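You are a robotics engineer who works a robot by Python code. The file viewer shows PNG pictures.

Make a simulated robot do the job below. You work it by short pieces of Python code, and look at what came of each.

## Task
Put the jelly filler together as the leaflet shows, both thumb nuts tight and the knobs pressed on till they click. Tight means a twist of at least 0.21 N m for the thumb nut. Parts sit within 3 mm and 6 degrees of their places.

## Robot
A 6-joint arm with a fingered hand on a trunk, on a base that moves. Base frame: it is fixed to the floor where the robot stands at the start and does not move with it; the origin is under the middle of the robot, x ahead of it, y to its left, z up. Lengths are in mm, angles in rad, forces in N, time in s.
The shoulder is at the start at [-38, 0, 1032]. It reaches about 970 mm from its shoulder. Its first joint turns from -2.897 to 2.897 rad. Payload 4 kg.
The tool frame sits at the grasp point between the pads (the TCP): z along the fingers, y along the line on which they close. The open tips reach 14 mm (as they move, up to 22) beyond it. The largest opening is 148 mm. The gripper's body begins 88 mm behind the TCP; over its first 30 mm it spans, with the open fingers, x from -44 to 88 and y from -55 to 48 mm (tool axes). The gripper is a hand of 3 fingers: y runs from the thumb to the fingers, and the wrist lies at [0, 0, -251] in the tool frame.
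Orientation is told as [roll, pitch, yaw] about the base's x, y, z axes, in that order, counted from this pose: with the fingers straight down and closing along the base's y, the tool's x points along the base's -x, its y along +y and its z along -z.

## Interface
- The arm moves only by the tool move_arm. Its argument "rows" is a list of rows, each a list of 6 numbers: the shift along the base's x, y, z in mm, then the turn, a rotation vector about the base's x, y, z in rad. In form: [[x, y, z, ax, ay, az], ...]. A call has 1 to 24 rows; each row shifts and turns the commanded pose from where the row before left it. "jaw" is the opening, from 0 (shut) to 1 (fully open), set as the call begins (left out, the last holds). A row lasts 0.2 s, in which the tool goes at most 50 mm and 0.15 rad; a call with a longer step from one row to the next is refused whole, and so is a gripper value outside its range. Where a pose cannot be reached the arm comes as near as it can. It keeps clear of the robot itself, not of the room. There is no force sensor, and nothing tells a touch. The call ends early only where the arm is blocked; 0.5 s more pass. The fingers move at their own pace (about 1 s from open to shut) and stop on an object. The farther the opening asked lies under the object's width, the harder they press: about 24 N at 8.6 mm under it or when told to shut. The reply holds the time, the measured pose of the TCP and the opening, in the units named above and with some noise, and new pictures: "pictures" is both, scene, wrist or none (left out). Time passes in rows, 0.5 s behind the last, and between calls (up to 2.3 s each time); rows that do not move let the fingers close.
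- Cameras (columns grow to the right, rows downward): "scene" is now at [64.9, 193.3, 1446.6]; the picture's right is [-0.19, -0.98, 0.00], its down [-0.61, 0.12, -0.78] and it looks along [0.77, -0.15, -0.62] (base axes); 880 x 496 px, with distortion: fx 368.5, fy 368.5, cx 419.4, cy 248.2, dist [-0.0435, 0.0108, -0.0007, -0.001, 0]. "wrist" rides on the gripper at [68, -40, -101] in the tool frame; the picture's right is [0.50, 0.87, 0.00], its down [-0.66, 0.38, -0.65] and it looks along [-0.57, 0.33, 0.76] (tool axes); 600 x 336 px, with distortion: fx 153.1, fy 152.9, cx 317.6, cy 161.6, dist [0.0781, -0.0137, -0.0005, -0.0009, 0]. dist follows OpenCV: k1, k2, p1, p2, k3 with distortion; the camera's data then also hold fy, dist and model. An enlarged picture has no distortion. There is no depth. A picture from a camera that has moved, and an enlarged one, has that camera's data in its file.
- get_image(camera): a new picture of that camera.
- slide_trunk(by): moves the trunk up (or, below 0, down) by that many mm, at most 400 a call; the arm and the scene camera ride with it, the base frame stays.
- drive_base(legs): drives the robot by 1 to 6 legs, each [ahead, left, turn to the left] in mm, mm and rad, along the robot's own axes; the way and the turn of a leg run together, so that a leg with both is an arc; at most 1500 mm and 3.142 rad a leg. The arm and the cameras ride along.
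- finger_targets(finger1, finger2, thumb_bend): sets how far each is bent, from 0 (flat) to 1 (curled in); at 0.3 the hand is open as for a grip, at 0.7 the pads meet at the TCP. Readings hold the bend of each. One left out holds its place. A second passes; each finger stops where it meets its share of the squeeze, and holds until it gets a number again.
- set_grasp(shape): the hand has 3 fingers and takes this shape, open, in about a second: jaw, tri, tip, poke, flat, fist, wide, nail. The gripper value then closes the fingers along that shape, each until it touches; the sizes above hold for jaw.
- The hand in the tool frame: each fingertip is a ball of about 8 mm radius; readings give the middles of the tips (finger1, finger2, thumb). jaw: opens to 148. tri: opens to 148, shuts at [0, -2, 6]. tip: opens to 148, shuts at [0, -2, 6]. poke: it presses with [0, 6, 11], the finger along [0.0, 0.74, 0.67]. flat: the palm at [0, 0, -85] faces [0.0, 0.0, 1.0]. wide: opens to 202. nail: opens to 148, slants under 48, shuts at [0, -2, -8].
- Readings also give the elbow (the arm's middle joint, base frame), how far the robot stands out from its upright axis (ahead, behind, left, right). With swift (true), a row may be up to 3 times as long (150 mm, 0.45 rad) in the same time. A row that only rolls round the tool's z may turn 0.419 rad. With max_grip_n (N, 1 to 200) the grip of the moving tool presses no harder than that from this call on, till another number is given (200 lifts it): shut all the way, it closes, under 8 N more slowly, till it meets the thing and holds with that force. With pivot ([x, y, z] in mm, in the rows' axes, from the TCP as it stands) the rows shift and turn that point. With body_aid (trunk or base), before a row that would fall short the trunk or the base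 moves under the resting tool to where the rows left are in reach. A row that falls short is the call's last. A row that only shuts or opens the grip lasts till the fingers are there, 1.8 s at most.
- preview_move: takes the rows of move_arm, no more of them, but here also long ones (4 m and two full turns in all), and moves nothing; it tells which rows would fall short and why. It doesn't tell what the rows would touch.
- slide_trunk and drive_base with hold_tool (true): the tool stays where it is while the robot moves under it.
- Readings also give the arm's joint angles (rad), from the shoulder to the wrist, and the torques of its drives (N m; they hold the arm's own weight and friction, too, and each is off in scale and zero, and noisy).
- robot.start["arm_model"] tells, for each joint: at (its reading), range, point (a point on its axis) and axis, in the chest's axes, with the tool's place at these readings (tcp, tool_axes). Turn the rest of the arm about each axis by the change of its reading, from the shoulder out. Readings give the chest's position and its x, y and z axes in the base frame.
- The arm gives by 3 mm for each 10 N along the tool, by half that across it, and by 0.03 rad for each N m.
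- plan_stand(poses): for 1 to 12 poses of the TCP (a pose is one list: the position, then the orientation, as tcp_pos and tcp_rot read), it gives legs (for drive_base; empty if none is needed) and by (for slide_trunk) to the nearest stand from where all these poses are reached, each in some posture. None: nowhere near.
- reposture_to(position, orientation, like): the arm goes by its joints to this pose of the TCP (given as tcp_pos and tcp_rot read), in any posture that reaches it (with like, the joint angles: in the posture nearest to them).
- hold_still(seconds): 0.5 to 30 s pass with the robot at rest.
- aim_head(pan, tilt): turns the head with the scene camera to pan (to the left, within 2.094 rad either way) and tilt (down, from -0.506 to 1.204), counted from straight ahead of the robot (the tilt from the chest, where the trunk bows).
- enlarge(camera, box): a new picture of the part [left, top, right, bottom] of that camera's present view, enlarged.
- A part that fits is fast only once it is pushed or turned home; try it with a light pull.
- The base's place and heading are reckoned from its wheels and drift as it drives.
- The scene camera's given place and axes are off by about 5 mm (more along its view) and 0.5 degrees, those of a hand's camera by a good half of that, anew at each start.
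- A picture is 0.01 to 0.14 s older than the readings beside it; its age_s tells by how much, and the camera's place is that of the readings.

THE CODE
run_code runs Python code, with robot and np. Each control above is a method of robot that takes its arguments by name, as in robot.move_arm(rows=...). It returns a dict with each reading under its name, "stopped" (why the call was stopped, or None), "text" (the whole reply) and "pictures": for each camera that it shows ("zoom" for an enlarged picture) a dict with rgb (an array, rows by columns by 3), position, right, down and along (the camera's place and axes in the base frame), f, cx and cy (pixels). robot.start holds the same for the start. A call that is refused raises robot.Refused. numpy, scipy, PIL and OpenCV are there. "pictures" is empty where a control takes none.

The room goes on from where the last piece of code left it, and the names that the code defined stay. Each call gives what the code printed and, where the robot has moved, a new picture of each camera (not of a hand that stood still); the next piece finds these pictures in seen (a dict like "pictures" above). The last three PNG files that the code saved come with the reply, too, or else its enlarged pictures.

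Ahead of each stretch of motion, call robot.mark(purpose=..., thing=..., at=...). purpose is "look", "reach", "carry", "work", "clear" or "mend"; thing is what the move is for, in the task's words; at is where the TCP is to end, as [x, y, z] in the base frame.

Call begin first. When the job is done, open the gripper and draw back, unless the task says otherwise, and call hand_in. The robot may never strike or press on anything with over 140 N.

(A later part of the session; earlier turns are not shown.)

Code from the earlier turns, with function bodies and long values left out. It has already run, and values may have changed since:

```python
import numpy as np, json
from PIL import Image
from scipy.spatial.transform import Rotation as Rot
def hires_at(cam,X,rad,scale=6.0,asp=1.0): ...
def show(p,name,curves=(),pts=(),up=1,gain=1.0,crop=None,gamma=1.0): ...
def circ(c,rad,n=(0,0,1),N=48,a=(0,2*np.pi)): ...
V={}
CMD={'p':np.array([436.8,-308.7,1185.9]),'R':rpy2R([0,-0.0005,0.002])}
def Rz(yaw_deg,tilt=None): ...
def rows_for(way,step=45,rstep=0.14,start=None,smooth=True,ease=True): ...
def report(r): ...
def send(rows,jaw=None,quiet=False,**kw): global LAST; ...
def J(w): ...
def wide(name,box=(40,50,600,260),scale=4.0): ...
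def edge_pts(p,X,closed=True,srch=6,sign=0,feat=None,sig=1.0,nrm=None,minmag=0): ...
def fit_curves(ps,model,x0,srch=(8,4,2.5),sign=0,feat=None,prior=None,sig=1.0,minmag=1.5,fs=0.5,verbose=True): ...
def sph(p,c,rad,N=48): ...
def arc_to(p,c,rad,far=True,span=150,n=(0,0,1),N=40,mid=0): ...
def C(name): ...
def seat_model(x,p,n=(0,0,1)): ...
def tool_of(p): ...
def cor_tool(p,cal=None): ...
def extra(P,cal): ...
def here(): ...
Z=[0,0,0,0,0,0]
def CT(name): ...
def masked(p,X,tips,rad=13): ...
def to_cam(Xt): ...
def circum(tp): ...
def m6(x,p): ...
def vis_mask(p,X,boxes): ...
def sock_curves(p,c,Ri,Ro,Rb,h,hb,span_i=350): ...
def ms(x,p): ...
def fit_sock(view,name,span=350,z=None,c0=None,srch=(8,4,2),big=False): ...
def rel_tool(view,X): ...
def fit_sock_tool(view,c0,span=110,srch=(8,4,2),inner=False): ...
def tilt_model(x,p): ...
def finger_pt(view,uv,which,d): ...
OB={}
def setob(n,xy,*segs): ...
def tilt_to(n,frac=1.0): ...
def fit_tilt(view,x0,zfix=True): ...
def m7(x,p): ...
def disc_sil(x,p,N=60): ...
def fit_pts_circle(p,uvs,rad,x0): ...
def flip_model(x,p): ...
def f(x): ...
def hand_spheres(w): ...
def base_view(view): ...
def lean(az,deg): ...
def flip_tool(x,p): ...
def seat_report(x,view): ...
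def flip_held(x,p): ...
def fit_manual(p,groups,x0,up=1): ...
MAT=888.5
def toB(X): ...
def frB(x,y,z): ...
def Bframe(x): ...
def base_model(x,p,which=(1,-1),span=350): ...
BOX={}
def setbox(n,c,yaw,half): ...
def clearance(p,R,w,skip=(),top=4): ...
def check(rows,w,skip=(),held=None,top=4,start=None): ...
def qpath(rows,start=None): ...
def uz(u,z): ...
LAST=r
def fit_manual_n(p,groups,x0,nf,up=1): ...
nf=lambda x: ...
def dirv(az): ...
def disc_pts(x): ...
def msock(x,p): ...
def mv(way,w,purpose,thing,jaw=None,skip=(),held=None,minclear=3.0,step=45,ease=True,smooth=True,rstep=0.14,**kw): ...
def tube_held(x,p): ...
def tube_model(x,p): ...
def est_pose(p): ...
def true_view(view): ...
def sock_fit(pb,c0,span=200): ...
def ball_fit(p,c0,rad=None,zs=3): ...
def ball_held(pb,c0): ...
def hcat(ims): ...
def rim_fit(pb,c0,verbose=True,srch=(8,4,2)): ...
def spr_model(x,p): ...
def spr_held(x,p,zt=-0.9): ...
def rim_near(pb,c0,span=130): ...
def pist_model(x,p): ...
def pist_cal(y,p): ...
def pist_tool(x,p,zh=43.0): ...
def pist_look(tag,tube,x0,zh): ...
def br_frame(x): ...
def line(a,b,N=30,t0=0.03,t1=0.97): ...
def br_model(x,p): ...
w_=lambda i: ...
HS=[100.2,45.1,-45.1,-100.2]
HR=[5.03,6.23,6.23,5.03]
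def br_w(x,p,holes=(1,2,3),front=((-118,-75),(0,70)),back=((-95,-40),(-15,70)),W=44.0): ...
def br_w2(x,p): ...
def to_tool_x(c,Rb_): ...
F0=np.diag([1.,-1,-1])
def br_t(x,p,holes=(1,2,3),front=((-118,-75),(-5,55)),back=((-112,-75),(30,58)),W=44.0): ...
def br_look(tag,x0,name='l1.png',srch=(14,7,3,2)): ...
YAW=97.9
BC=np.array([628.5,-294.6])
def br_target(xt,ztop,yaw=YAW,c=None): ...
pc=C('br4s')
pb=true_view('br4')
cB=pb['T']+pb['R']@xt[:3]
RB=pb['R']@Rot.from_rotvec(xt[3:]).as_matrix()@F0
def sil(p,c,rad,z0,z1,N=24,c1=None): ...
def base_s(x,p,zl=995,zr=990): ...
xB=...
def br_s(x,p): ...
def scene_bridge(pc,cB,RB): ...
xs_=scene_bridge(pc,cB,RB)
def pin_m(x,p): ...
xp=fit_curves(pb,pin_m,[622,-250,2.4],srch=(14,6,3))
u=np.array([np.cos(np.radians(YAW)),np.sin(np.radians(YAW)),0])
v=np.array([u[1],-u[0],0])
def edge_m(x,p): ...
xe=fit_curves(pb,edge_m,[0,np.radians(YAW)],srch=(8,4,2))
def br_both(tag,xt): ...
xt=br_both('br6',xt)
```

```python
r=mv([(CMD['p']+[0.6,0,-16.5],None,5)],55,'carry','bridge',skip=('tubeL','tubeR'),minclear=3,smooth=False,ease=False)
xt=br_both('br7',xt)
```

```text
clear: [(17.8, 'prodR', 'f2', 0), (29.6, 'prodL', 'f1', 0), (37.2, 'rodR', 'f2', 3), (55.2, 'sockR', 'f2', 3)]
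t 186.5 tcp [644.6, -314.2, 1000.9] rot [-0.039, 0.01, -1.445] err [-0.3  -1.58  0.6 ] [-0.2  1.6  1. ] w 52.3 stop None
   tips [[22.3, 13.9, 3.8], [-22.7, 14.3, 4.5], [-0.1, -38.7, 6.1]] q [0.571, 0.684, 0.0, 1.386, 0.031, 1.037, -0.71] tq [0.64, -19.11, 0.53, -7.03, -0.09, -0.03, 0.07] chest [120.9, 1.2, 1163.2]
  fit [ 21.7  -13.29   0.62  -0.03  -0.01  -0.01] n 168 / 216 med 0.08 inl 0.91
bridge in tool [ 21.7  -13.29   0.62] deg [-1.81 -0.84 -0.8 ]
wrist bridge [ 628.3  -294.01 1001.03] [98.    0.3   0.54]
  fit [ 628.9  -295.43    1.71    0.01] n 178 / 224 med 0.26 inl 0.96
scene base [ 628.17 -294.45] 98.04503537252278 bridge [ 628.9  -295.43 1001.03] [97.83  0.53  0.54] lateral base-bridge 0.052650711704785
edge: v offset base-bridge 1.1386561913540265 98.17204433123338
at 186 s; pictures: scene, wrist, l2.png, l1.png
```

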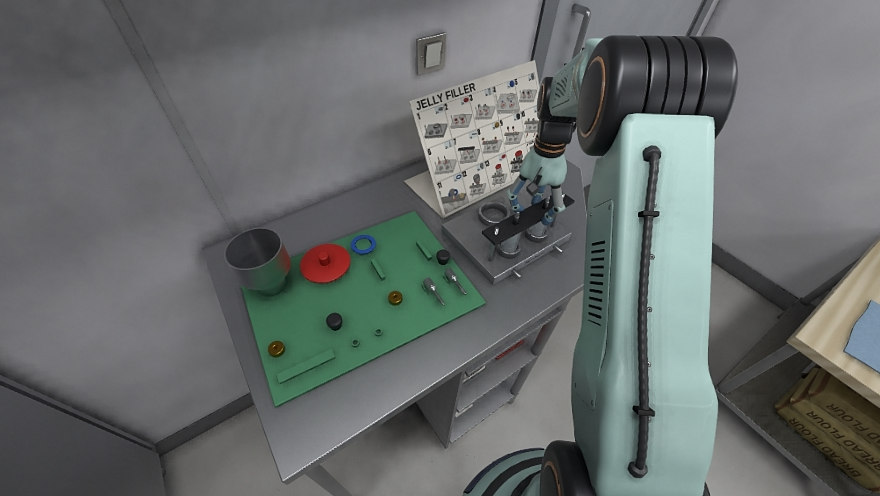

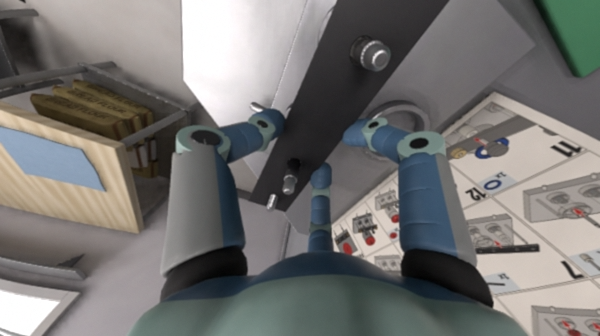

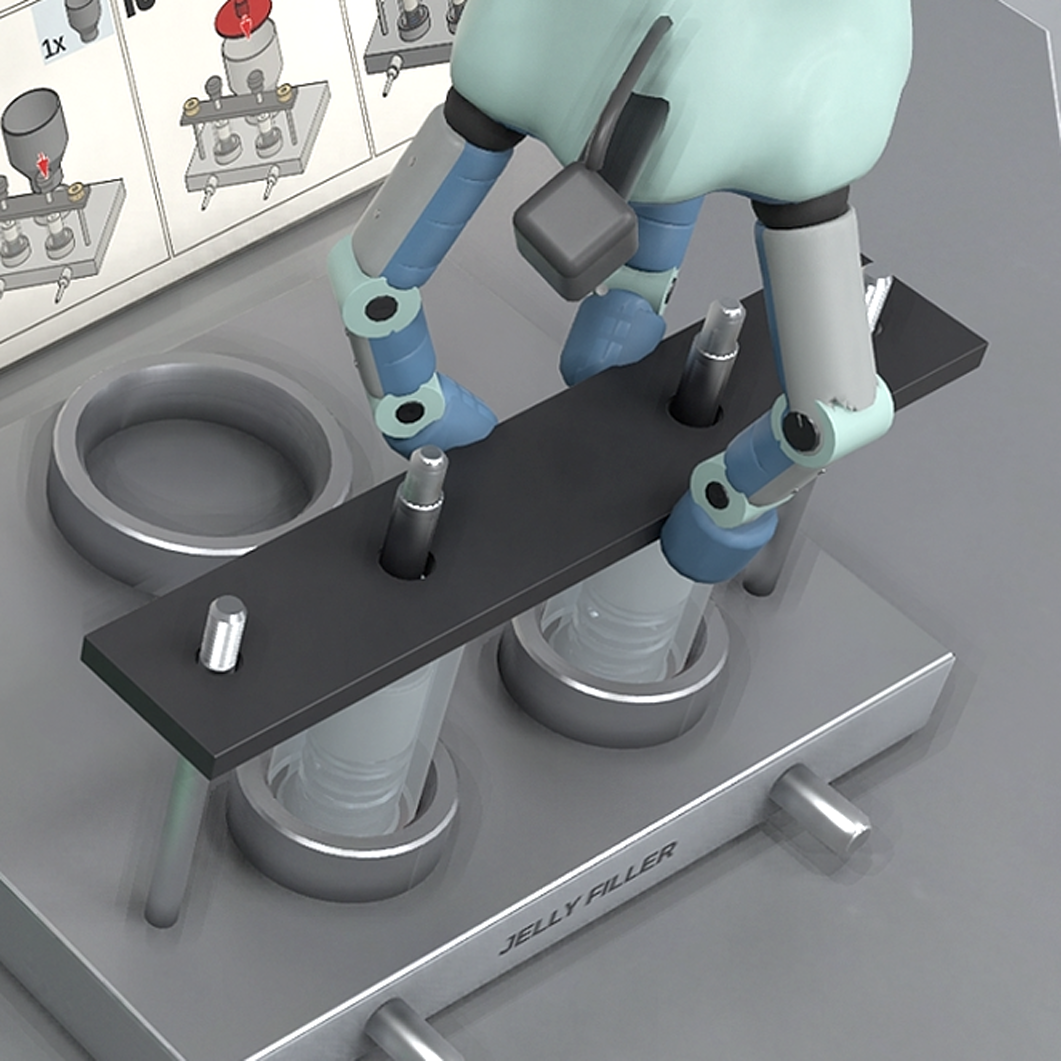

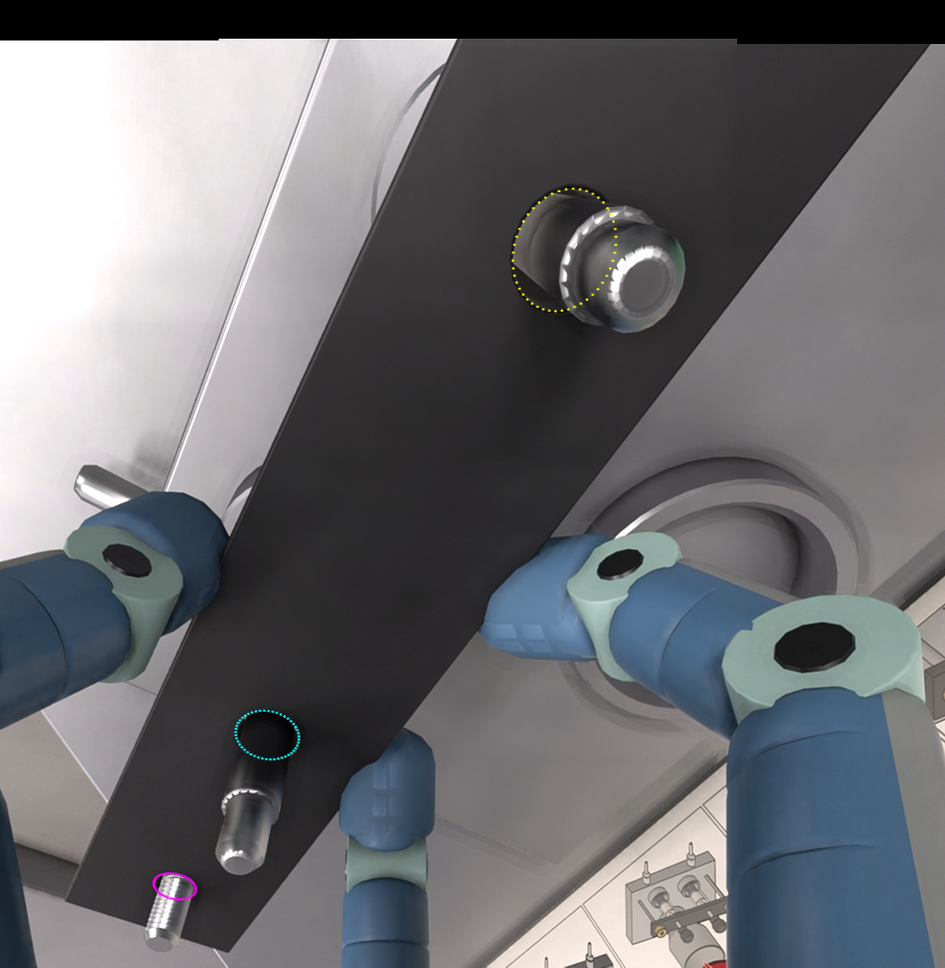

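```python
robot.mark(purpose='clear',thing='bridge',at=list(map(float,CMD['p'])))
r=send([Z],jaw=J(74),pictures='none')
xt=br_both('br8',xt)
nR=np.array([621.1,36.9,902.0]); nL=np.array([610.8,293.6,902.0]); ims=[]
def nut_model(x,p):
    return [(arc_to(p,[x[0],x[1],x[2]-0.9],x[3],True,170),{}),(arc_to(p,[x[0],x[1],MAT+0.9],x[3],False,150),{}),(circ(x[:3],x[4],N=24),{})]
XN={}
for n,P in (('nR',nR),('nL',nL)):
    p=hires_at('scene',[P-[0,0,6]],26); V['s_'+n]=p; pc=C('s_'+n)
    XN[n]=fit_curves(pc,nut_model,np.r_[P,15,5],srch=(5,3,2))
    ims.append(show(pc,None,[c[0] for c in nut_model(XN[n],pc)],up=3.5,gain=1.3))
Image.fromarray(hcat(ims)).save('l3.png')
```

```text
t 187.6 tcp [644.7, -314.2, 1000.8] rot [-0.041, 0.01, -1.446] err [-0.2  -1.58  0.5 ] [-0.5  3.6  0.1] w 74.2 stop None
   tips [[39.2, 22.2, 5.9], [-40.0, 22.6, 5.3], [0.3, -45.9, 5.5]] q [0.571, 0.686, 0.0, 1.384, 0.033, 1.038, -0.71] tq [0.66, -19.32, 0.48, -6.81, -0.1, 0.05, 0.08] chest [120.9, 1.3, 1163.2]
  fit [ 21.77 -13.95  -0.1    0.    -0.01  -0.01] n 158 / 216 med 0.09 inl 0.91
bridge in tool [ 21.77 -13.95  -0.1 ] deg [ 0.27 -0.65 -0.86]
wrist bridge [ 627.93 -293.93 1001.5 ] [98.01  0.05  2.65]
  fit [ 627.45 -294.5     1.71    0.  ] n 180 / 224 med 0.42 inl 0.71
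scene base [ 628.08 -294.12] 98.09763662628784 bridge [ 627.45 -294.5  1001.5 ] [98.01  0.06  2.65] lateral base-bridge 0.7345467762983195
edge: v offset base-bridge 1.6546881592454743 98.16853671516743
  fit [621.2   36.86 902.38  15.07   5.28] n 94 / 104 med 0.17 inl 1.0
  fit [609.75 293.51 902.73  14.98   5.39] n 99 / 104 med 0.24 inl 0.97
at 188 s; pictures: scene, wrist, l2.png, l1.png, l3.png
```

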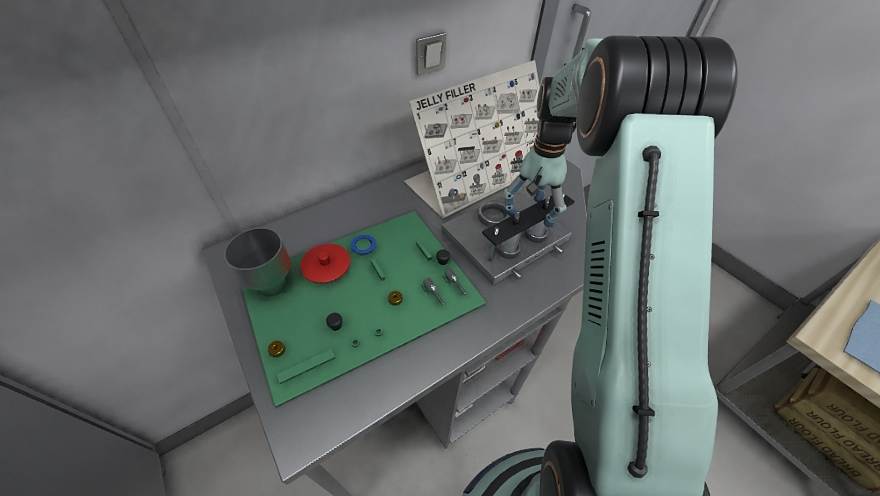

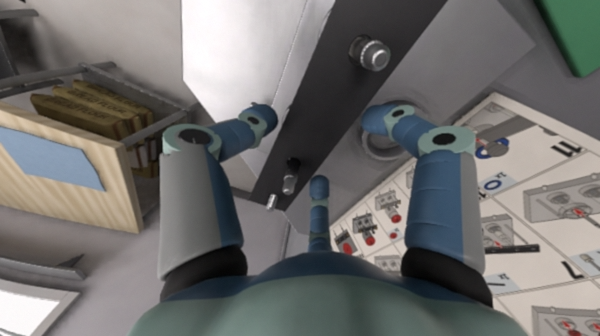

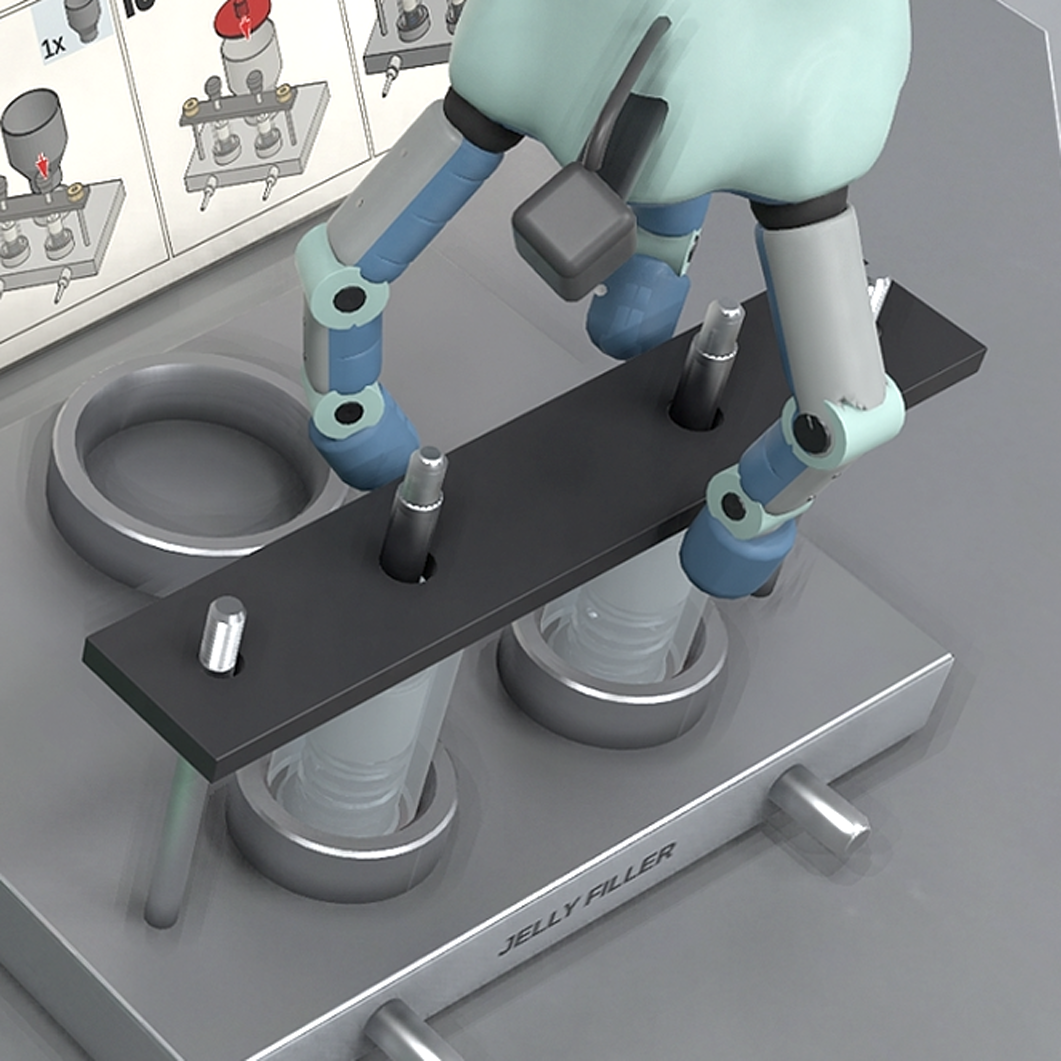

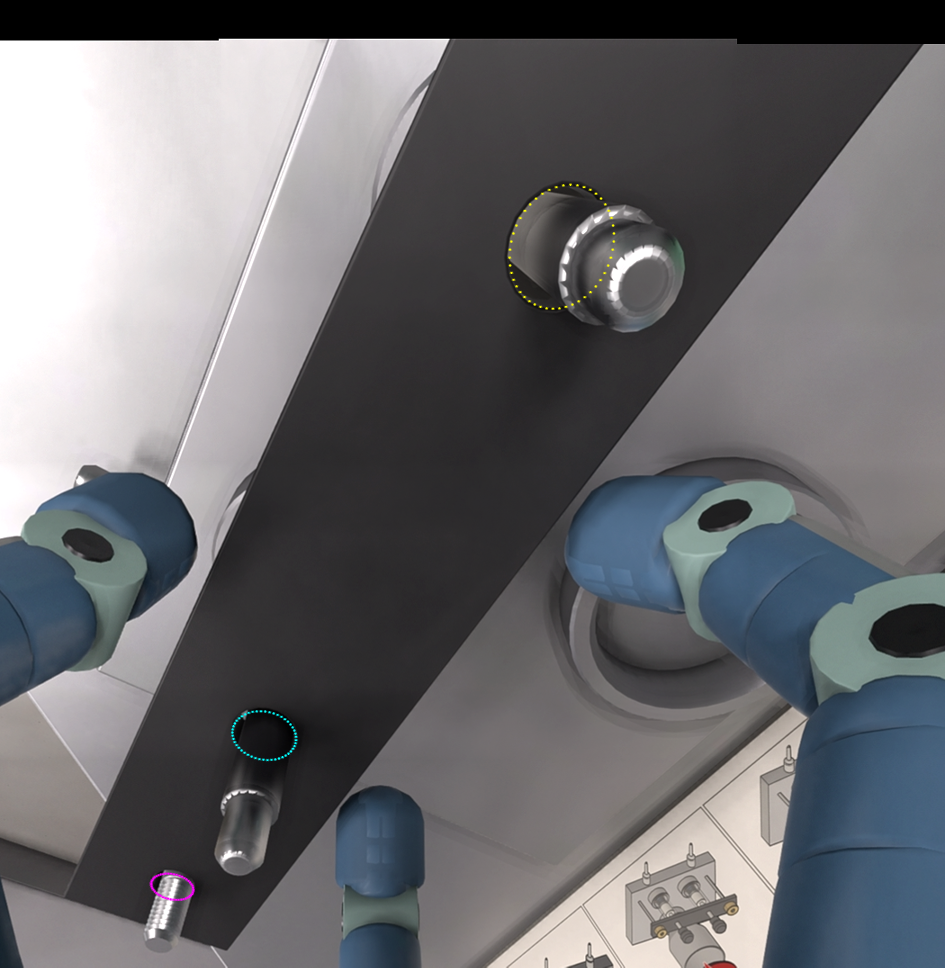

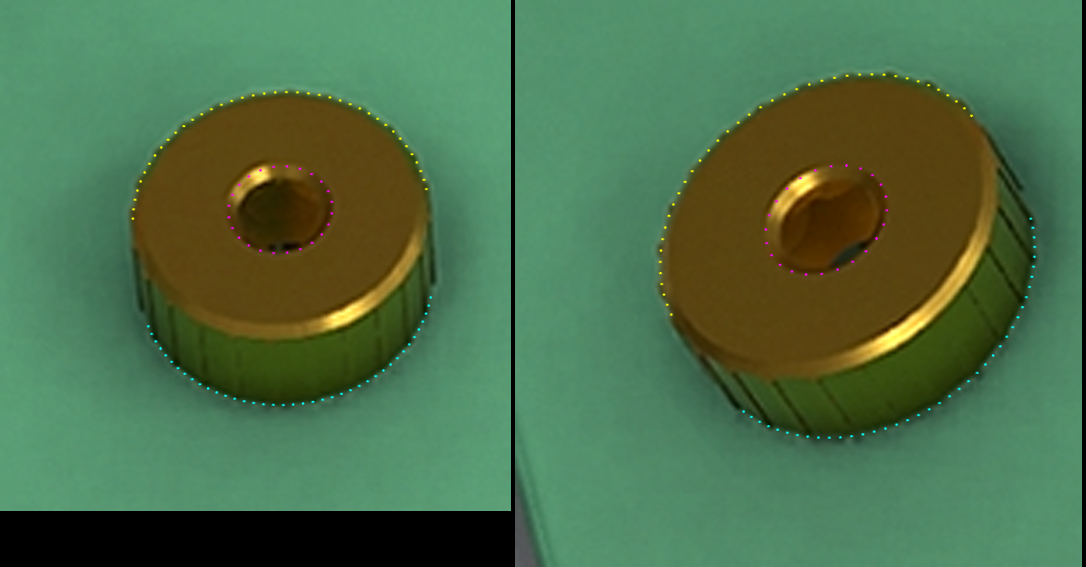

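```python
def br_s2(x,p):
    c,Rb=br_frame(x); P=lambda u,v,w: c+Rb@np.array([u,v,w]); o={'closed':False}; W=44;out=[]
    out.append((line(P(60,-W/2,-0.3),P(118,-W/2,-0.3),40),o)); out.append((line(P(-5,W/2,-7.7),P(118,W/2,-7.7),60),o))
    out.append((line(P(120,-W/2,-7.7),P(120,W/2,-7.7),30),o)); out.append((line(P(-120,-W/2+16,-0.3),P(-120,W/2,-0.3),14),o)); out.append((line(P(-118,W/2,-7.7),P(-92,W/2,-7.7),14),o))
    out.append((line(P(120,-W/2,-0.3),P(120,W/2,-0.3),30),{'closed':False,'k':0.6}))
    out.append((line(P(-12,-W/2,-0.3),P(4,-W/2,-0.3),12),o))
    return out
for tag in ('br7','br8'):
    pc=C(tag+'s'); pb=true_view(tag); pc['nm']='s'; pb['nm']='w'
    def mj(x,p):
        if p['nm']=='s': return br_s2(np.r_[x[:3]+x[6:9],x[3:6]],p)
        return br_w(x,p,holes=(1,),front=((-118,-75),(-5,55)),back=((-112,-75),(30,58)))+[(line(br_frame(x)[0]+br_frame(x)[1]@[-120,-20,-0.3],br_frame(x)[0]+br_frame(x)[1]@[-120,-5,-0.3],12),{'closed':False})]
    x=fit_curves([pc,pb],mj,[628.2,-294,1000.8,np.radians(98),0,0,0,-1,0],srch=(8,4,2),prior=lambda y:np.r_[y[6:8]*0.3,y[8]*0.6],fs=0.7); print(tag,x[:3],np.degrees(x[3:6]),x[6:])
a=show(pc,None,[c[0] for c in mj(x,pc)],up=2.2,gain=1.8,gamma=0.8,crop=(80,700,800,1120))
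b=show(C('br7s'),None,[],up=2.2,gain=1.8,gamma=0.8,crop=(80,700,800,1120))
Image.fromarray(hcat([b,a])).save('l1.png')
```

```text
fit [ 628.26 -294.01 1001.36    1.71    0.01    0.02   -0.     -0.62    0.64] n 339 / 364 med 0.12 inl 0.99
br7 [ 628.26 -294.01 1001.36] [97.97  0.37  1.17] [-0.   -0.62  0.64]
  fit [ 627.93 -294.08 1000.64    1.71    0.      0.01    0.2    -1.      0.2 ] n 341 / 364 med 0.12 inl 0.98
br8 [ 627.93 -294.08 1000.64] [97.98  0.18  0.43] [ 0.2 -1.   0.2]
at 188 s; pictures: l1.png
```

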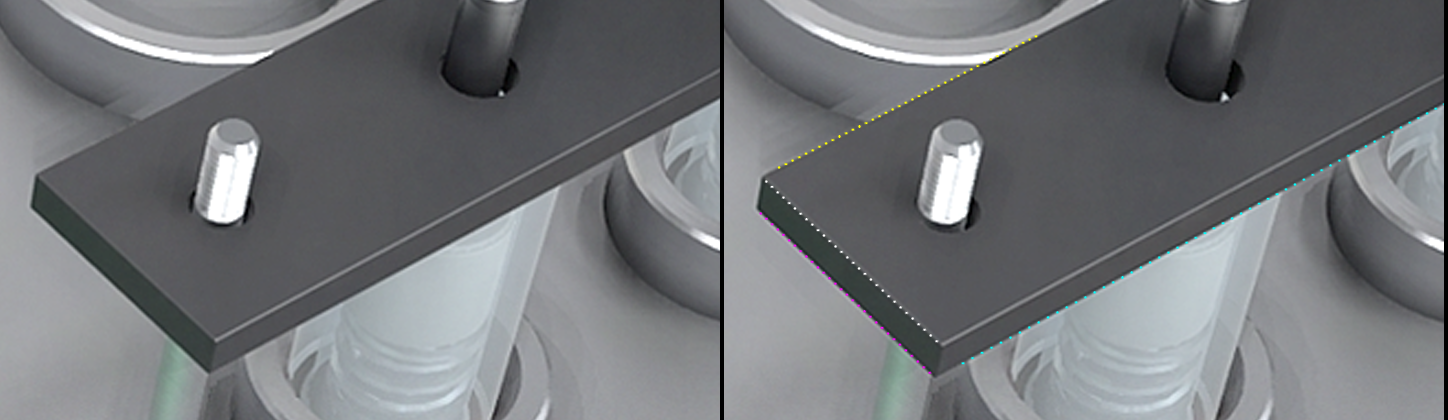

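```python
BRZ=1000.5
uB=np.array([np.cos(np.radians(98)),np.sin(np.radians(98)),0]); vB=np.array([uB[1],-uB[0],0])
BOX['bridge']=(np.array([628,-294.1,BRZ-4]),np.c_[uB,-vB,[0,0,1]],np.array([120,22,4.]))
nR=np.r_[XN['nR'][:2],902.5]; nL=np.r_[XN['nL'][:2],902.5]; Rs=Rz(-20)
way=[(CMD['p']+[-2,0,56],Rz(-83),22),([632,-190,1058],None,45),(nR+[0,-25,95],Rs,45),(nR+[-0.5,1.5,28],Rs,25)]
rows=rows_for(way); print(len(rows))
r1=rows[:3]; r2=rows[3:]
check(rows,lambda i:74 if i<3 else 44)
robot.mark(purpose='reach',thing='thumb nut',at=list(map(float,way[-1][0])))
print(np.sum(np.array(r1)[:,2]))
```

```text
18
clear: [(1.3, 'bridge', 'th', 0), (12.0, 'prodL', 'th', 4), (12.8, 'tubeR', 'f2', 0), (17.9, 'nutR', 'th', 17)]
48.58443962877891
at 188 s; pictures: none, as the robot has not moved
```

```python
r=mv(way,74,'reach','thumb nut',minclear=1.0)
p=hires_at('wrist',[nR-[0,0,6]],30,asp=1.2); V['nR0']=p; pb=true_view('nR0'); print(pb['T'])
x=fit_curves(pb,nut_model,XN['nR'],srch=(12,6,3,2)); xn=x; print(x[:3]-pb['T'])
show(pb,'l1.png',[c[0] for c in nut_model(x,pb)],[],up=1.8)
```

```text
clear: [(1.3, 'bridge', 'th', 0), (12.8, 'tubeR', 'f2', 0), (18.1, 'tubeL', 'f1', 0), (20.4, 'gbar', 'f2', 17)]
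t 191.7 tcp [623.8, 36.4, 929.9] rot [-0.005, -0.004, -0.351] err [ 3.1  -1.96 -0.6 ] [-6.1 -2.  -1.9] w 74.4 stop None
   tips [[39.2, 22.2, 5.9], [-39.7, 22.9, 5.0], [-1.0, -45.3, 5.8]] q [-0.073, 0.531, 0.0, 1.925, -0.019, 0.599, -1.131] tq [0.02, -15.97, 0.51, -4.99, 0.03, -0.08, 0.04] chest [120.9, 1.4, 1163.2]
[623.45  35.97 929.38]
  fit [622.18  37.14 900.86  15.59   4.44] n 97 / 104 med 0.33 inl 0.84
[ -1.27   1.17 -28.53]
at 192 s; pictures: scene, wrist, l1.png
```

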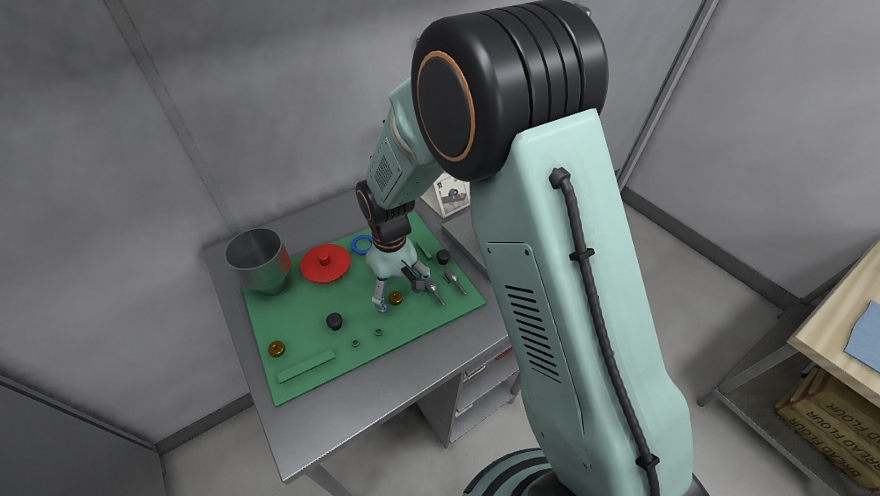

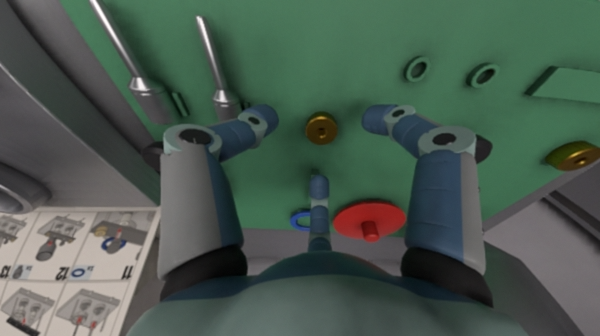

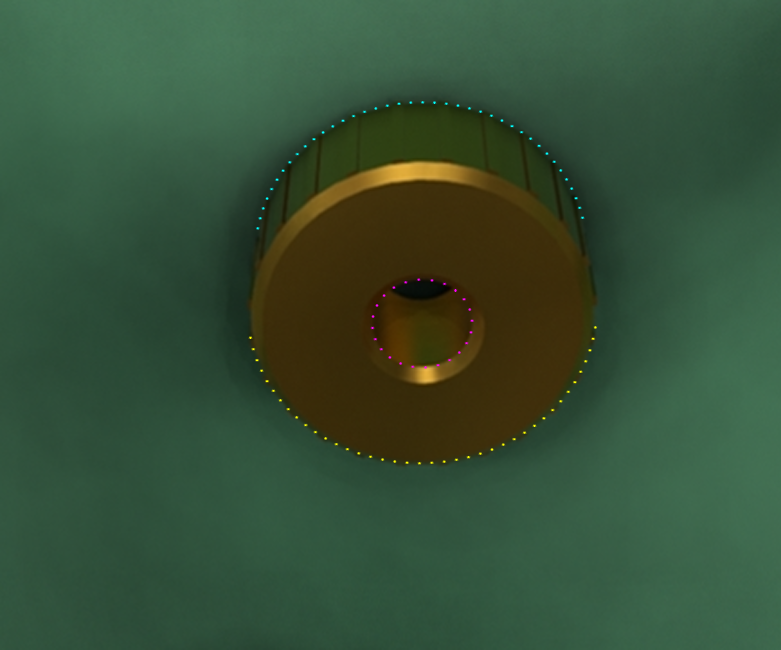

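```python
d=np.array([-1.2,0.8,903.2-CMD['p'][2]])
r=mv([(CMD['p']+d*[1,1,0.5],None,9),(CMD['p']+d,None,8)],44,'reach','thumb nut',jaw=42,skip=('nutR','mat'),minclear=2,max_grip_n=10)
p=hires_at('wrist',[nR-[0,0,6]],30,asp=1.3); V['nR1']=p; pb=true_view('nR1'); print(pb['T'])
def nut_cal(x,p):
    return [(arc_to(p,[x[0],x[1],x[2]-1.2],x[3],True,200),{}),(arc_to(p,[x[0],x[1],x[2]-12.8],x[3],False,120),{}),(arc_to(p,x[:3],x[4],False,120),{'k':0.6}),(arc_to(p,[x[0],x[1],x[2]-1.2],x[3],False,120),{'k':0.6})]
x=fit_curves(pb,nut_cal,np.r_[621.6,37,902.5,15.3,14.1],srch=(10,5,3,2)); print((x[:3]-pb['T'])@pb['R'])
a=show(pb,None,[c[0] for c in nut_cal(x,pb)],[],up=1.2,gain=1.3)
r=send([Z],jaw=J(20),pictures='none',max_grip_n=10); print(circum(LAST['fingertips']))
p=hires_at('wrist',[nR-[0,0,6]],30,asp=1.3); V['nR2']=p; pb=true_view('nR2'); print(pb['T'])
x2=fit_curves(pb,nut_cal,x,srch=(10,5,3,2)); print((x2[:3]-pb['T'])@pb['R'])
b=show(pb,None,[c[0] for c in nut_cal(x2,pb)],[],up=1.2,gain=1.3)
Image.fromarray(hcat([a,b])).save('l1.png')
```

```text
clear: [(3.9, 'table', 'f1', 4), (10.9, 'gbar', 'f2', 4), (23.4, 'ringB', 'f1', 4), (64.8, 'ringA', 'f1', 4)]
t 193.1 tcp [619.3, 37.4, 904.5] rot [-0.004, -0.004, -0.351] err [-0.2  -1.76  1.3 ] [-5.1 -2.4 -1.9] w 42.1 stop None
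   tips [[23.5, 13.6, 5.3], [-24.6, 14.6, 4.7], [-0.4, -28.3, 6.2]] q [-0.075, 0.578, 0.0, 1.939, -0.021, 0.538, -1.126] tq [-0.24, -15.74, 0.59, -4.23, -0.01, 0.06, 0.04] chest [120.7, 1.3, 1163.2]
[619.48  36.95 904.27]
  fit [617.71  36.   907.51  14.43  13.54] n 145 / 160 med 0.2 inl 0.85
[ 1.32 -1.5  -3.24]
t 193.9 tcp [619.9, 37.5, 904.3] rot [-0.005, -0.004, -0.351] err [ 0.4  -1.66  1.1 ] [-6.1 -2.  -1.9] w 33.1 stop None
   tips [[16.4, 9.7, 3.5], [-15.6, 9.2, 4.3], [0.0, -21.4, 4.2]] q [-0.075, 0.579, 0.0, 1.939, -0.021, 0.536, -1.126] tq [-0.34, -16.45, 0.53, -5.02, -0.08, 0.02, 0.11] chest [120.9, 1.3, 1163.2]
(array([ 0.58, -1.83]), np.float64(19.578725113450833))
[619.94  36.87 903.94]
  fit [600.56  32.11 930.21  10.6   10.22] n 100 / 160 med 0.27 inl 0.88
[ 16.47 -11.23 -26.29]
at 194 s; pictures: scene, wrist, l1.png
```

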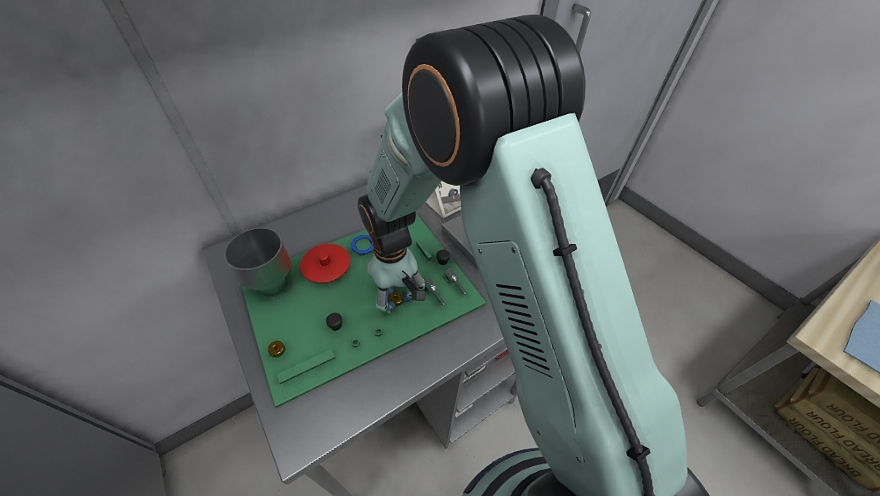

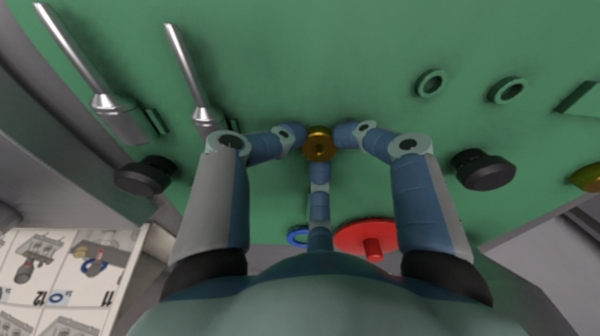

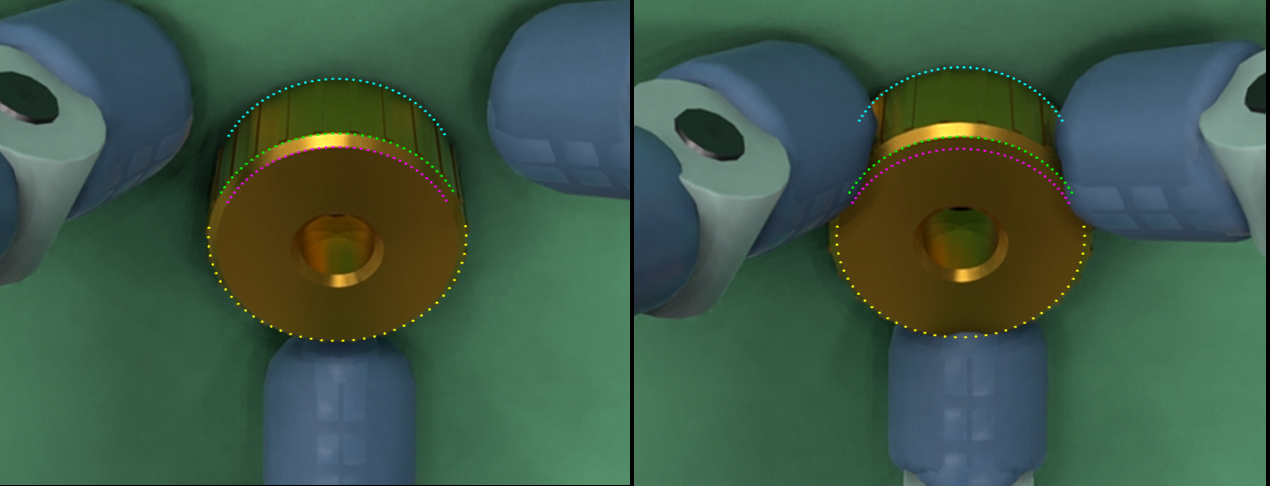

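```python
pb=true_view('nR1')
def nut_c(y,p):
    return [(arc_to(p,[y[0],y[1],902.5-y[5]],y[2],True,200),{}),(arc_to(p,[y[0],y[1],902.5-y[4]],y[2],False,120),{}),(arc_to(p,[y[0],y[1],902.5],y[3],False,100),{'k':0.5}),(arc_to(p,[y[0],y[1],902.5-y[5]],y[2],False,100),{'k':0.5})]
yn=fit_curves(pb,nut_c,[621.3,36.7,15.2,14.2,13.3,1.1],srch=(6,4,3,2)); print((np.r_[yn[:2],902.5]-pb['T'])@pb['R'])
def nut_t(x,p,sg=1):
    """x: top centre (3), tilt (2); sg=1 tool frame (z down)"""
    a=np.array([x[3],x[4],sg*1.]);a/=np.linalg.norm(a); c=np.array(x[:3])
    return [(arc_to(p,c+a*yn[5],yn[2],True,58,-a,mid=m_,N=24),{}) for m_ in (-66,66)]+[(arc_to(p,c+a*yn[4],yn[2],False,80,-a),{}),(arc_to(p,c,yn[3],False,80,-a),{'k':0.5}),(arc_to(p,c+a*yn[5],yn[2],False,70,-a),{'k':0.5})]
OB.pop('nutR',None)
r=mv([(CMD['p']+[0,0,9],None,7),(CMD['p']+[0,-4,45],Rz(-12),20)],30,'carry','thumb nut',skip=('mat',),minclear=2)
cc_=circum(LAST['fingertips']); print(cc_)
T=np.array(LAST['tcp_pos'])
p=hires_at('wrist',[T-[0,0,7]],28,asp=1.3); V['nR3']=p; pt=CT('nR3')
xh=fit_curves(pt,nut_t,[0.3,-1.3,0.5,0,0],srch=(8,5,3,2),prior=lambda y:[(y[0]-cc_[0][0])*1,(y[1]-cc_[0][1])*1]); print(np.degrees(xh[3:]))
show(pt,'l1.png',[c[0] for c in nut_t(xh,pt)],[],up=1.6,gain=1.3)
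```

```text
fit [621.32  36.69  15.14  14.2   13.4    1.21] n 146 / 160 med 0.17 inl 0.84
[-1.84  0.41  1.68]
clear: [(4.7, 'table', 'f1', 0), (16.0, 'gbar', 'f2', 0), (28.9, 'ringB', 'f1', 0), (69.5, 'ringA', 'f1', 0)]
t 195.3 tcp [620.1, 33.6, 947.4] rot [-0.001, 0.0, -0.205] err [ 0.6  -1.56 -0.8 ] [-1.   0.2  4.4] w 33.0 stop None
   tips [[17.5, 9.2, 2.6], [-15.6, 9.2, 4.3], [0.0, -21.4, 4.2]] q [-0.066, 0.489, 0.0, 1.932, -0.009, 0.637, -1.288] tq [-0.87, -16.47, 0.51, -5.61, -0.12, 0.04, 0.07] chest [121.0, 1.3, 1163.2]
(array([ 0.95, -1.64]), np.float64(19.783606766552438))
  fit [ 0.26 -1.71  0.69 -0.01  0.02] n 163 / 168 med 0.16 inl 0.86
[-0.29  1.05]
at 195 s; pictures: scene, wrist, l1.png
```

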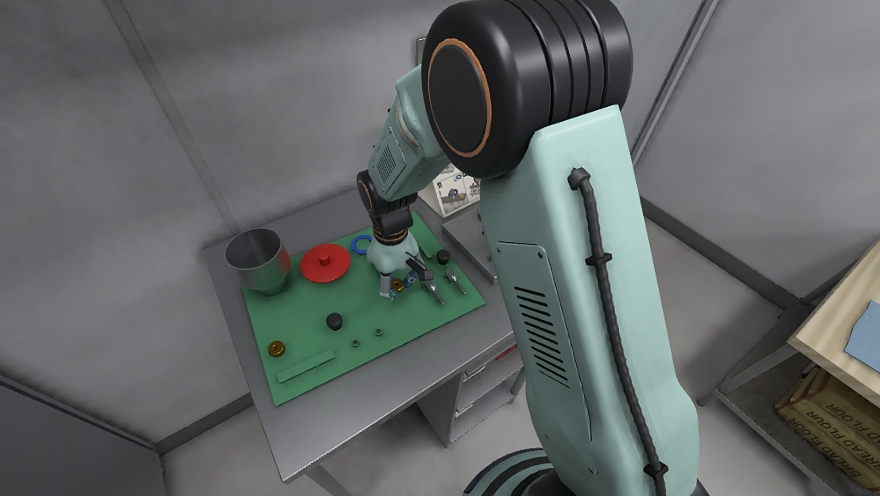

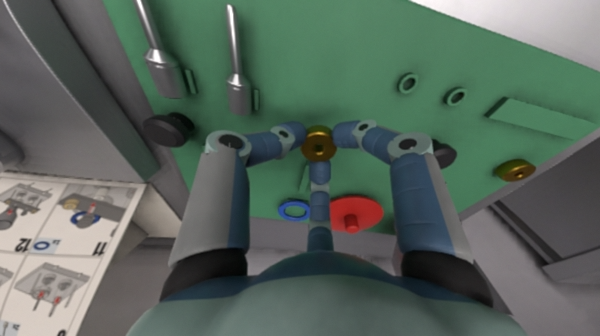

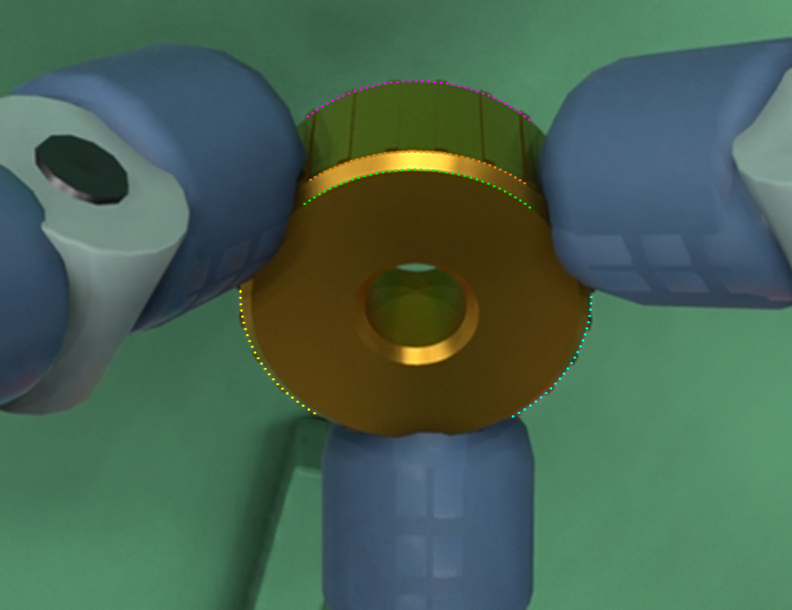

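```python
studL=np.array([614.7,-195.2,1016.5]); studR=np.array([642.6,-393.2,1016.5]); Rs=Rz(44)
setob('rodL',studL,(4,911,1017)); setob('rodR',studR,(4,911,1017))
def nut_bot(xh): 
    a=np.r_[xh[3:5],1]; return xh[:3]+14*a/np.linalg.norm(a)
tg=studL+[0,0,7]-Rs@nut_bot(xh)+[-0.5,1.6,0]
way=[([619,-40,1020],None,35),(tg+[0,40,22],Rs,40),(tg+[0,3,10],Rs,22),(tg,Rs,10)]
print(np.round(qpath(rows_for(way))[[0,-1]],2))
r=mv(way,28,'carry','thumb nut',held=(15,15),minclear=3)
def nut_look(tag,stud,xh,name='l1.png'):
    T=np.array(LAST['tcp_pos'])
    p=hires_at('wrist',[T-[0,0,5],stud-[0,0,18]],36,asp=1.3); V[tag]=p; pt=CT(tag); pb=true_view(tag)
    c0=circum(LAST['fingertips'])[0]
    x=fit_curves(pt,nut_t,xh,srch=(6,4,3,2),prior=lambda y:[(y[0]-c0[0])*0.5,(y[1]-c0[1])*0.5])
    nb=pb['T']+pb['R']@nut_bot(x); nt=pb['T']+pb['R']@x[:3]; print('T',pb['T'],'nut bottom',nb,'top',nt,'stud-nut',stud-nb)
    a=show(pb,None,[circ(stud,2.8),circ(stud-[0,0,16],4),circ(nb,14.2)],up=1.1,gain=1.3)
    p=hires_at('scene',[T+[0,0,10],stud-[0,0,18]],42); V[tag+'s']=p; pc=C(tag+'s')
    b=show(pc,None,[circ(stud,2.8),circ(stud-[0,0,16],4),circ(nb,14.2),circ(nt,14.2)],up=2.2,gain=1.3)
    Image.fromarray(hcat([a,b])).save(name); return x
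xh=nut_look('nR4',studL,xh)
```

```text
[[-0.04  0.46  1.93 -0.01  0.67 -1.32  0.  ]
 [ 0.41  0.41  1.76  0.04  0.9  -2.77  0.  ]]
clear: [(6.2, 'rodL', 'held', 13), (23.4, 'bridge', 'th', 13), (25.3, 'prodL', 'th', 13), (31.2, 'tubeL', 'held', 13)]
t 198.6 tcp [614.8, -193.9, 1037.4] rot [0.0, -0.001, 0.77] err [ 1.47 -1.47 -0.78] [ 0.7 -0.7  2.1] w 32.1 stop None
   tips [[17.5, 9.2, 2.6], [-17.1, 8.9, 3.9], [-0.9, -22.2, 4.3]] q [0.412, 0.41, 0.0, 1.751, 0.045, 0.902, -2.779] tq [0.07, -16.14, 0.69, -6.49, -0.16, -0.08, 0.09] chest [121.0, 1.3, 1163.2]
  fit [-0.13 -2.08  0.9   0.02  0.02] n 163 / 168 med 0.16 inl 0.94
T [ 614.9  -194.02 1037.45] nut bottom [ 616.1  -195.37 1022.55] top [ 616.44 -195.42 1036.55] stud-nut [-1.4   0.17 -6.05]
at 199 s; pictures: scene, wrist, l1.png
```

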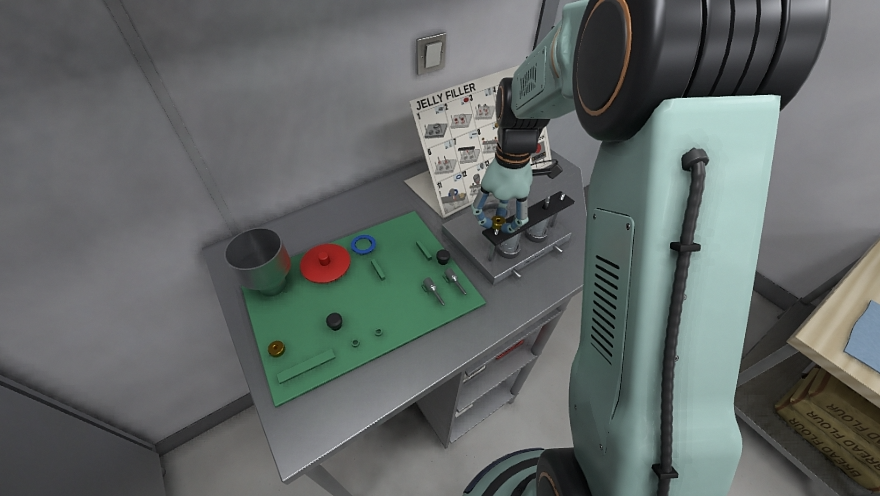

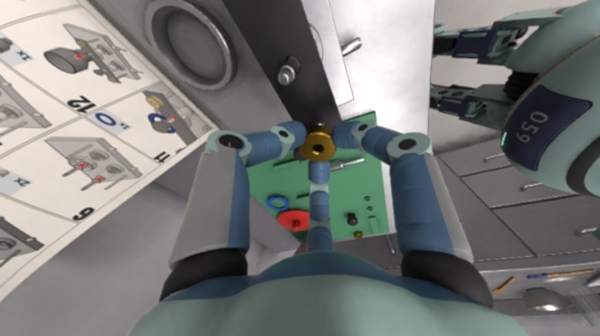

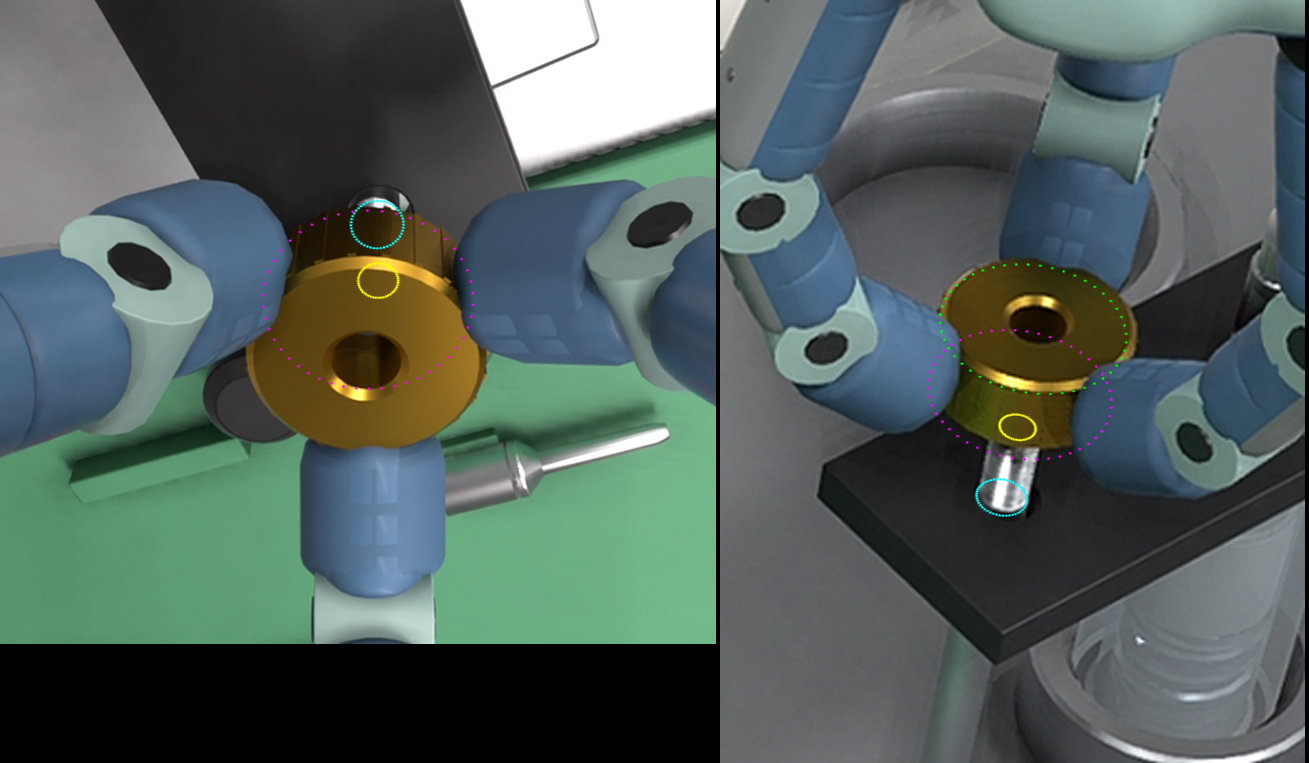

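```python
studL=np.array([614.4,-195.1,1016.5])
r=mv([(CMD['p']+[-1.3,0.6,-3.5],None,4),(CMD['p']+[-1.3,0.6,-9],None,3)],28,'carry','thumb nut',skip=('rodL',),minclear=3,smooth=False,ease=False)
xh=nut_look('nR5',studL,xh)
```

```text
clear: [(14.4, 'bridge', 'th', 2), (22.8, 'prodL', 'th', 2), (30.9, 'tubeL', 'th', 2), (86.1, 'sockL', 'th', 2)]
t 199.5 tcp [613.1, -194.0, 1029.9] rot [-0.001, -0.001, 0.77] err [ 1.07 -2.17  0.72] [-0.  -1.4  2.1] w 32.1 stop None
   tips [[17.5, 9.2, 2.6], [-17.1, 8.9, 3.9], [-0.9, -22.2, 4.3]] q [0.412, 0.415, 0.0, 1.768, 0.045, 0.876, -2.779] tq [0.14, -15.81, 0.54, -5.78, -0.09, 0.13, 0.06] chest [121.0, 1.3, 1163.2]
  fit [-0.17 -2.2   0.8   0.01  0.01] n 166 / 168 med 0.14 inl 0.93
T [ 613.29 -193.82 1029.99] nut bottom [ 614.71 -195.26 1015.2 ] top [ 614.94 -195.28 1029.2 ] stud-nut [-0.31  0.16  1.3 ]
at 200 s; pictures: scene, wrist, l1.png
```

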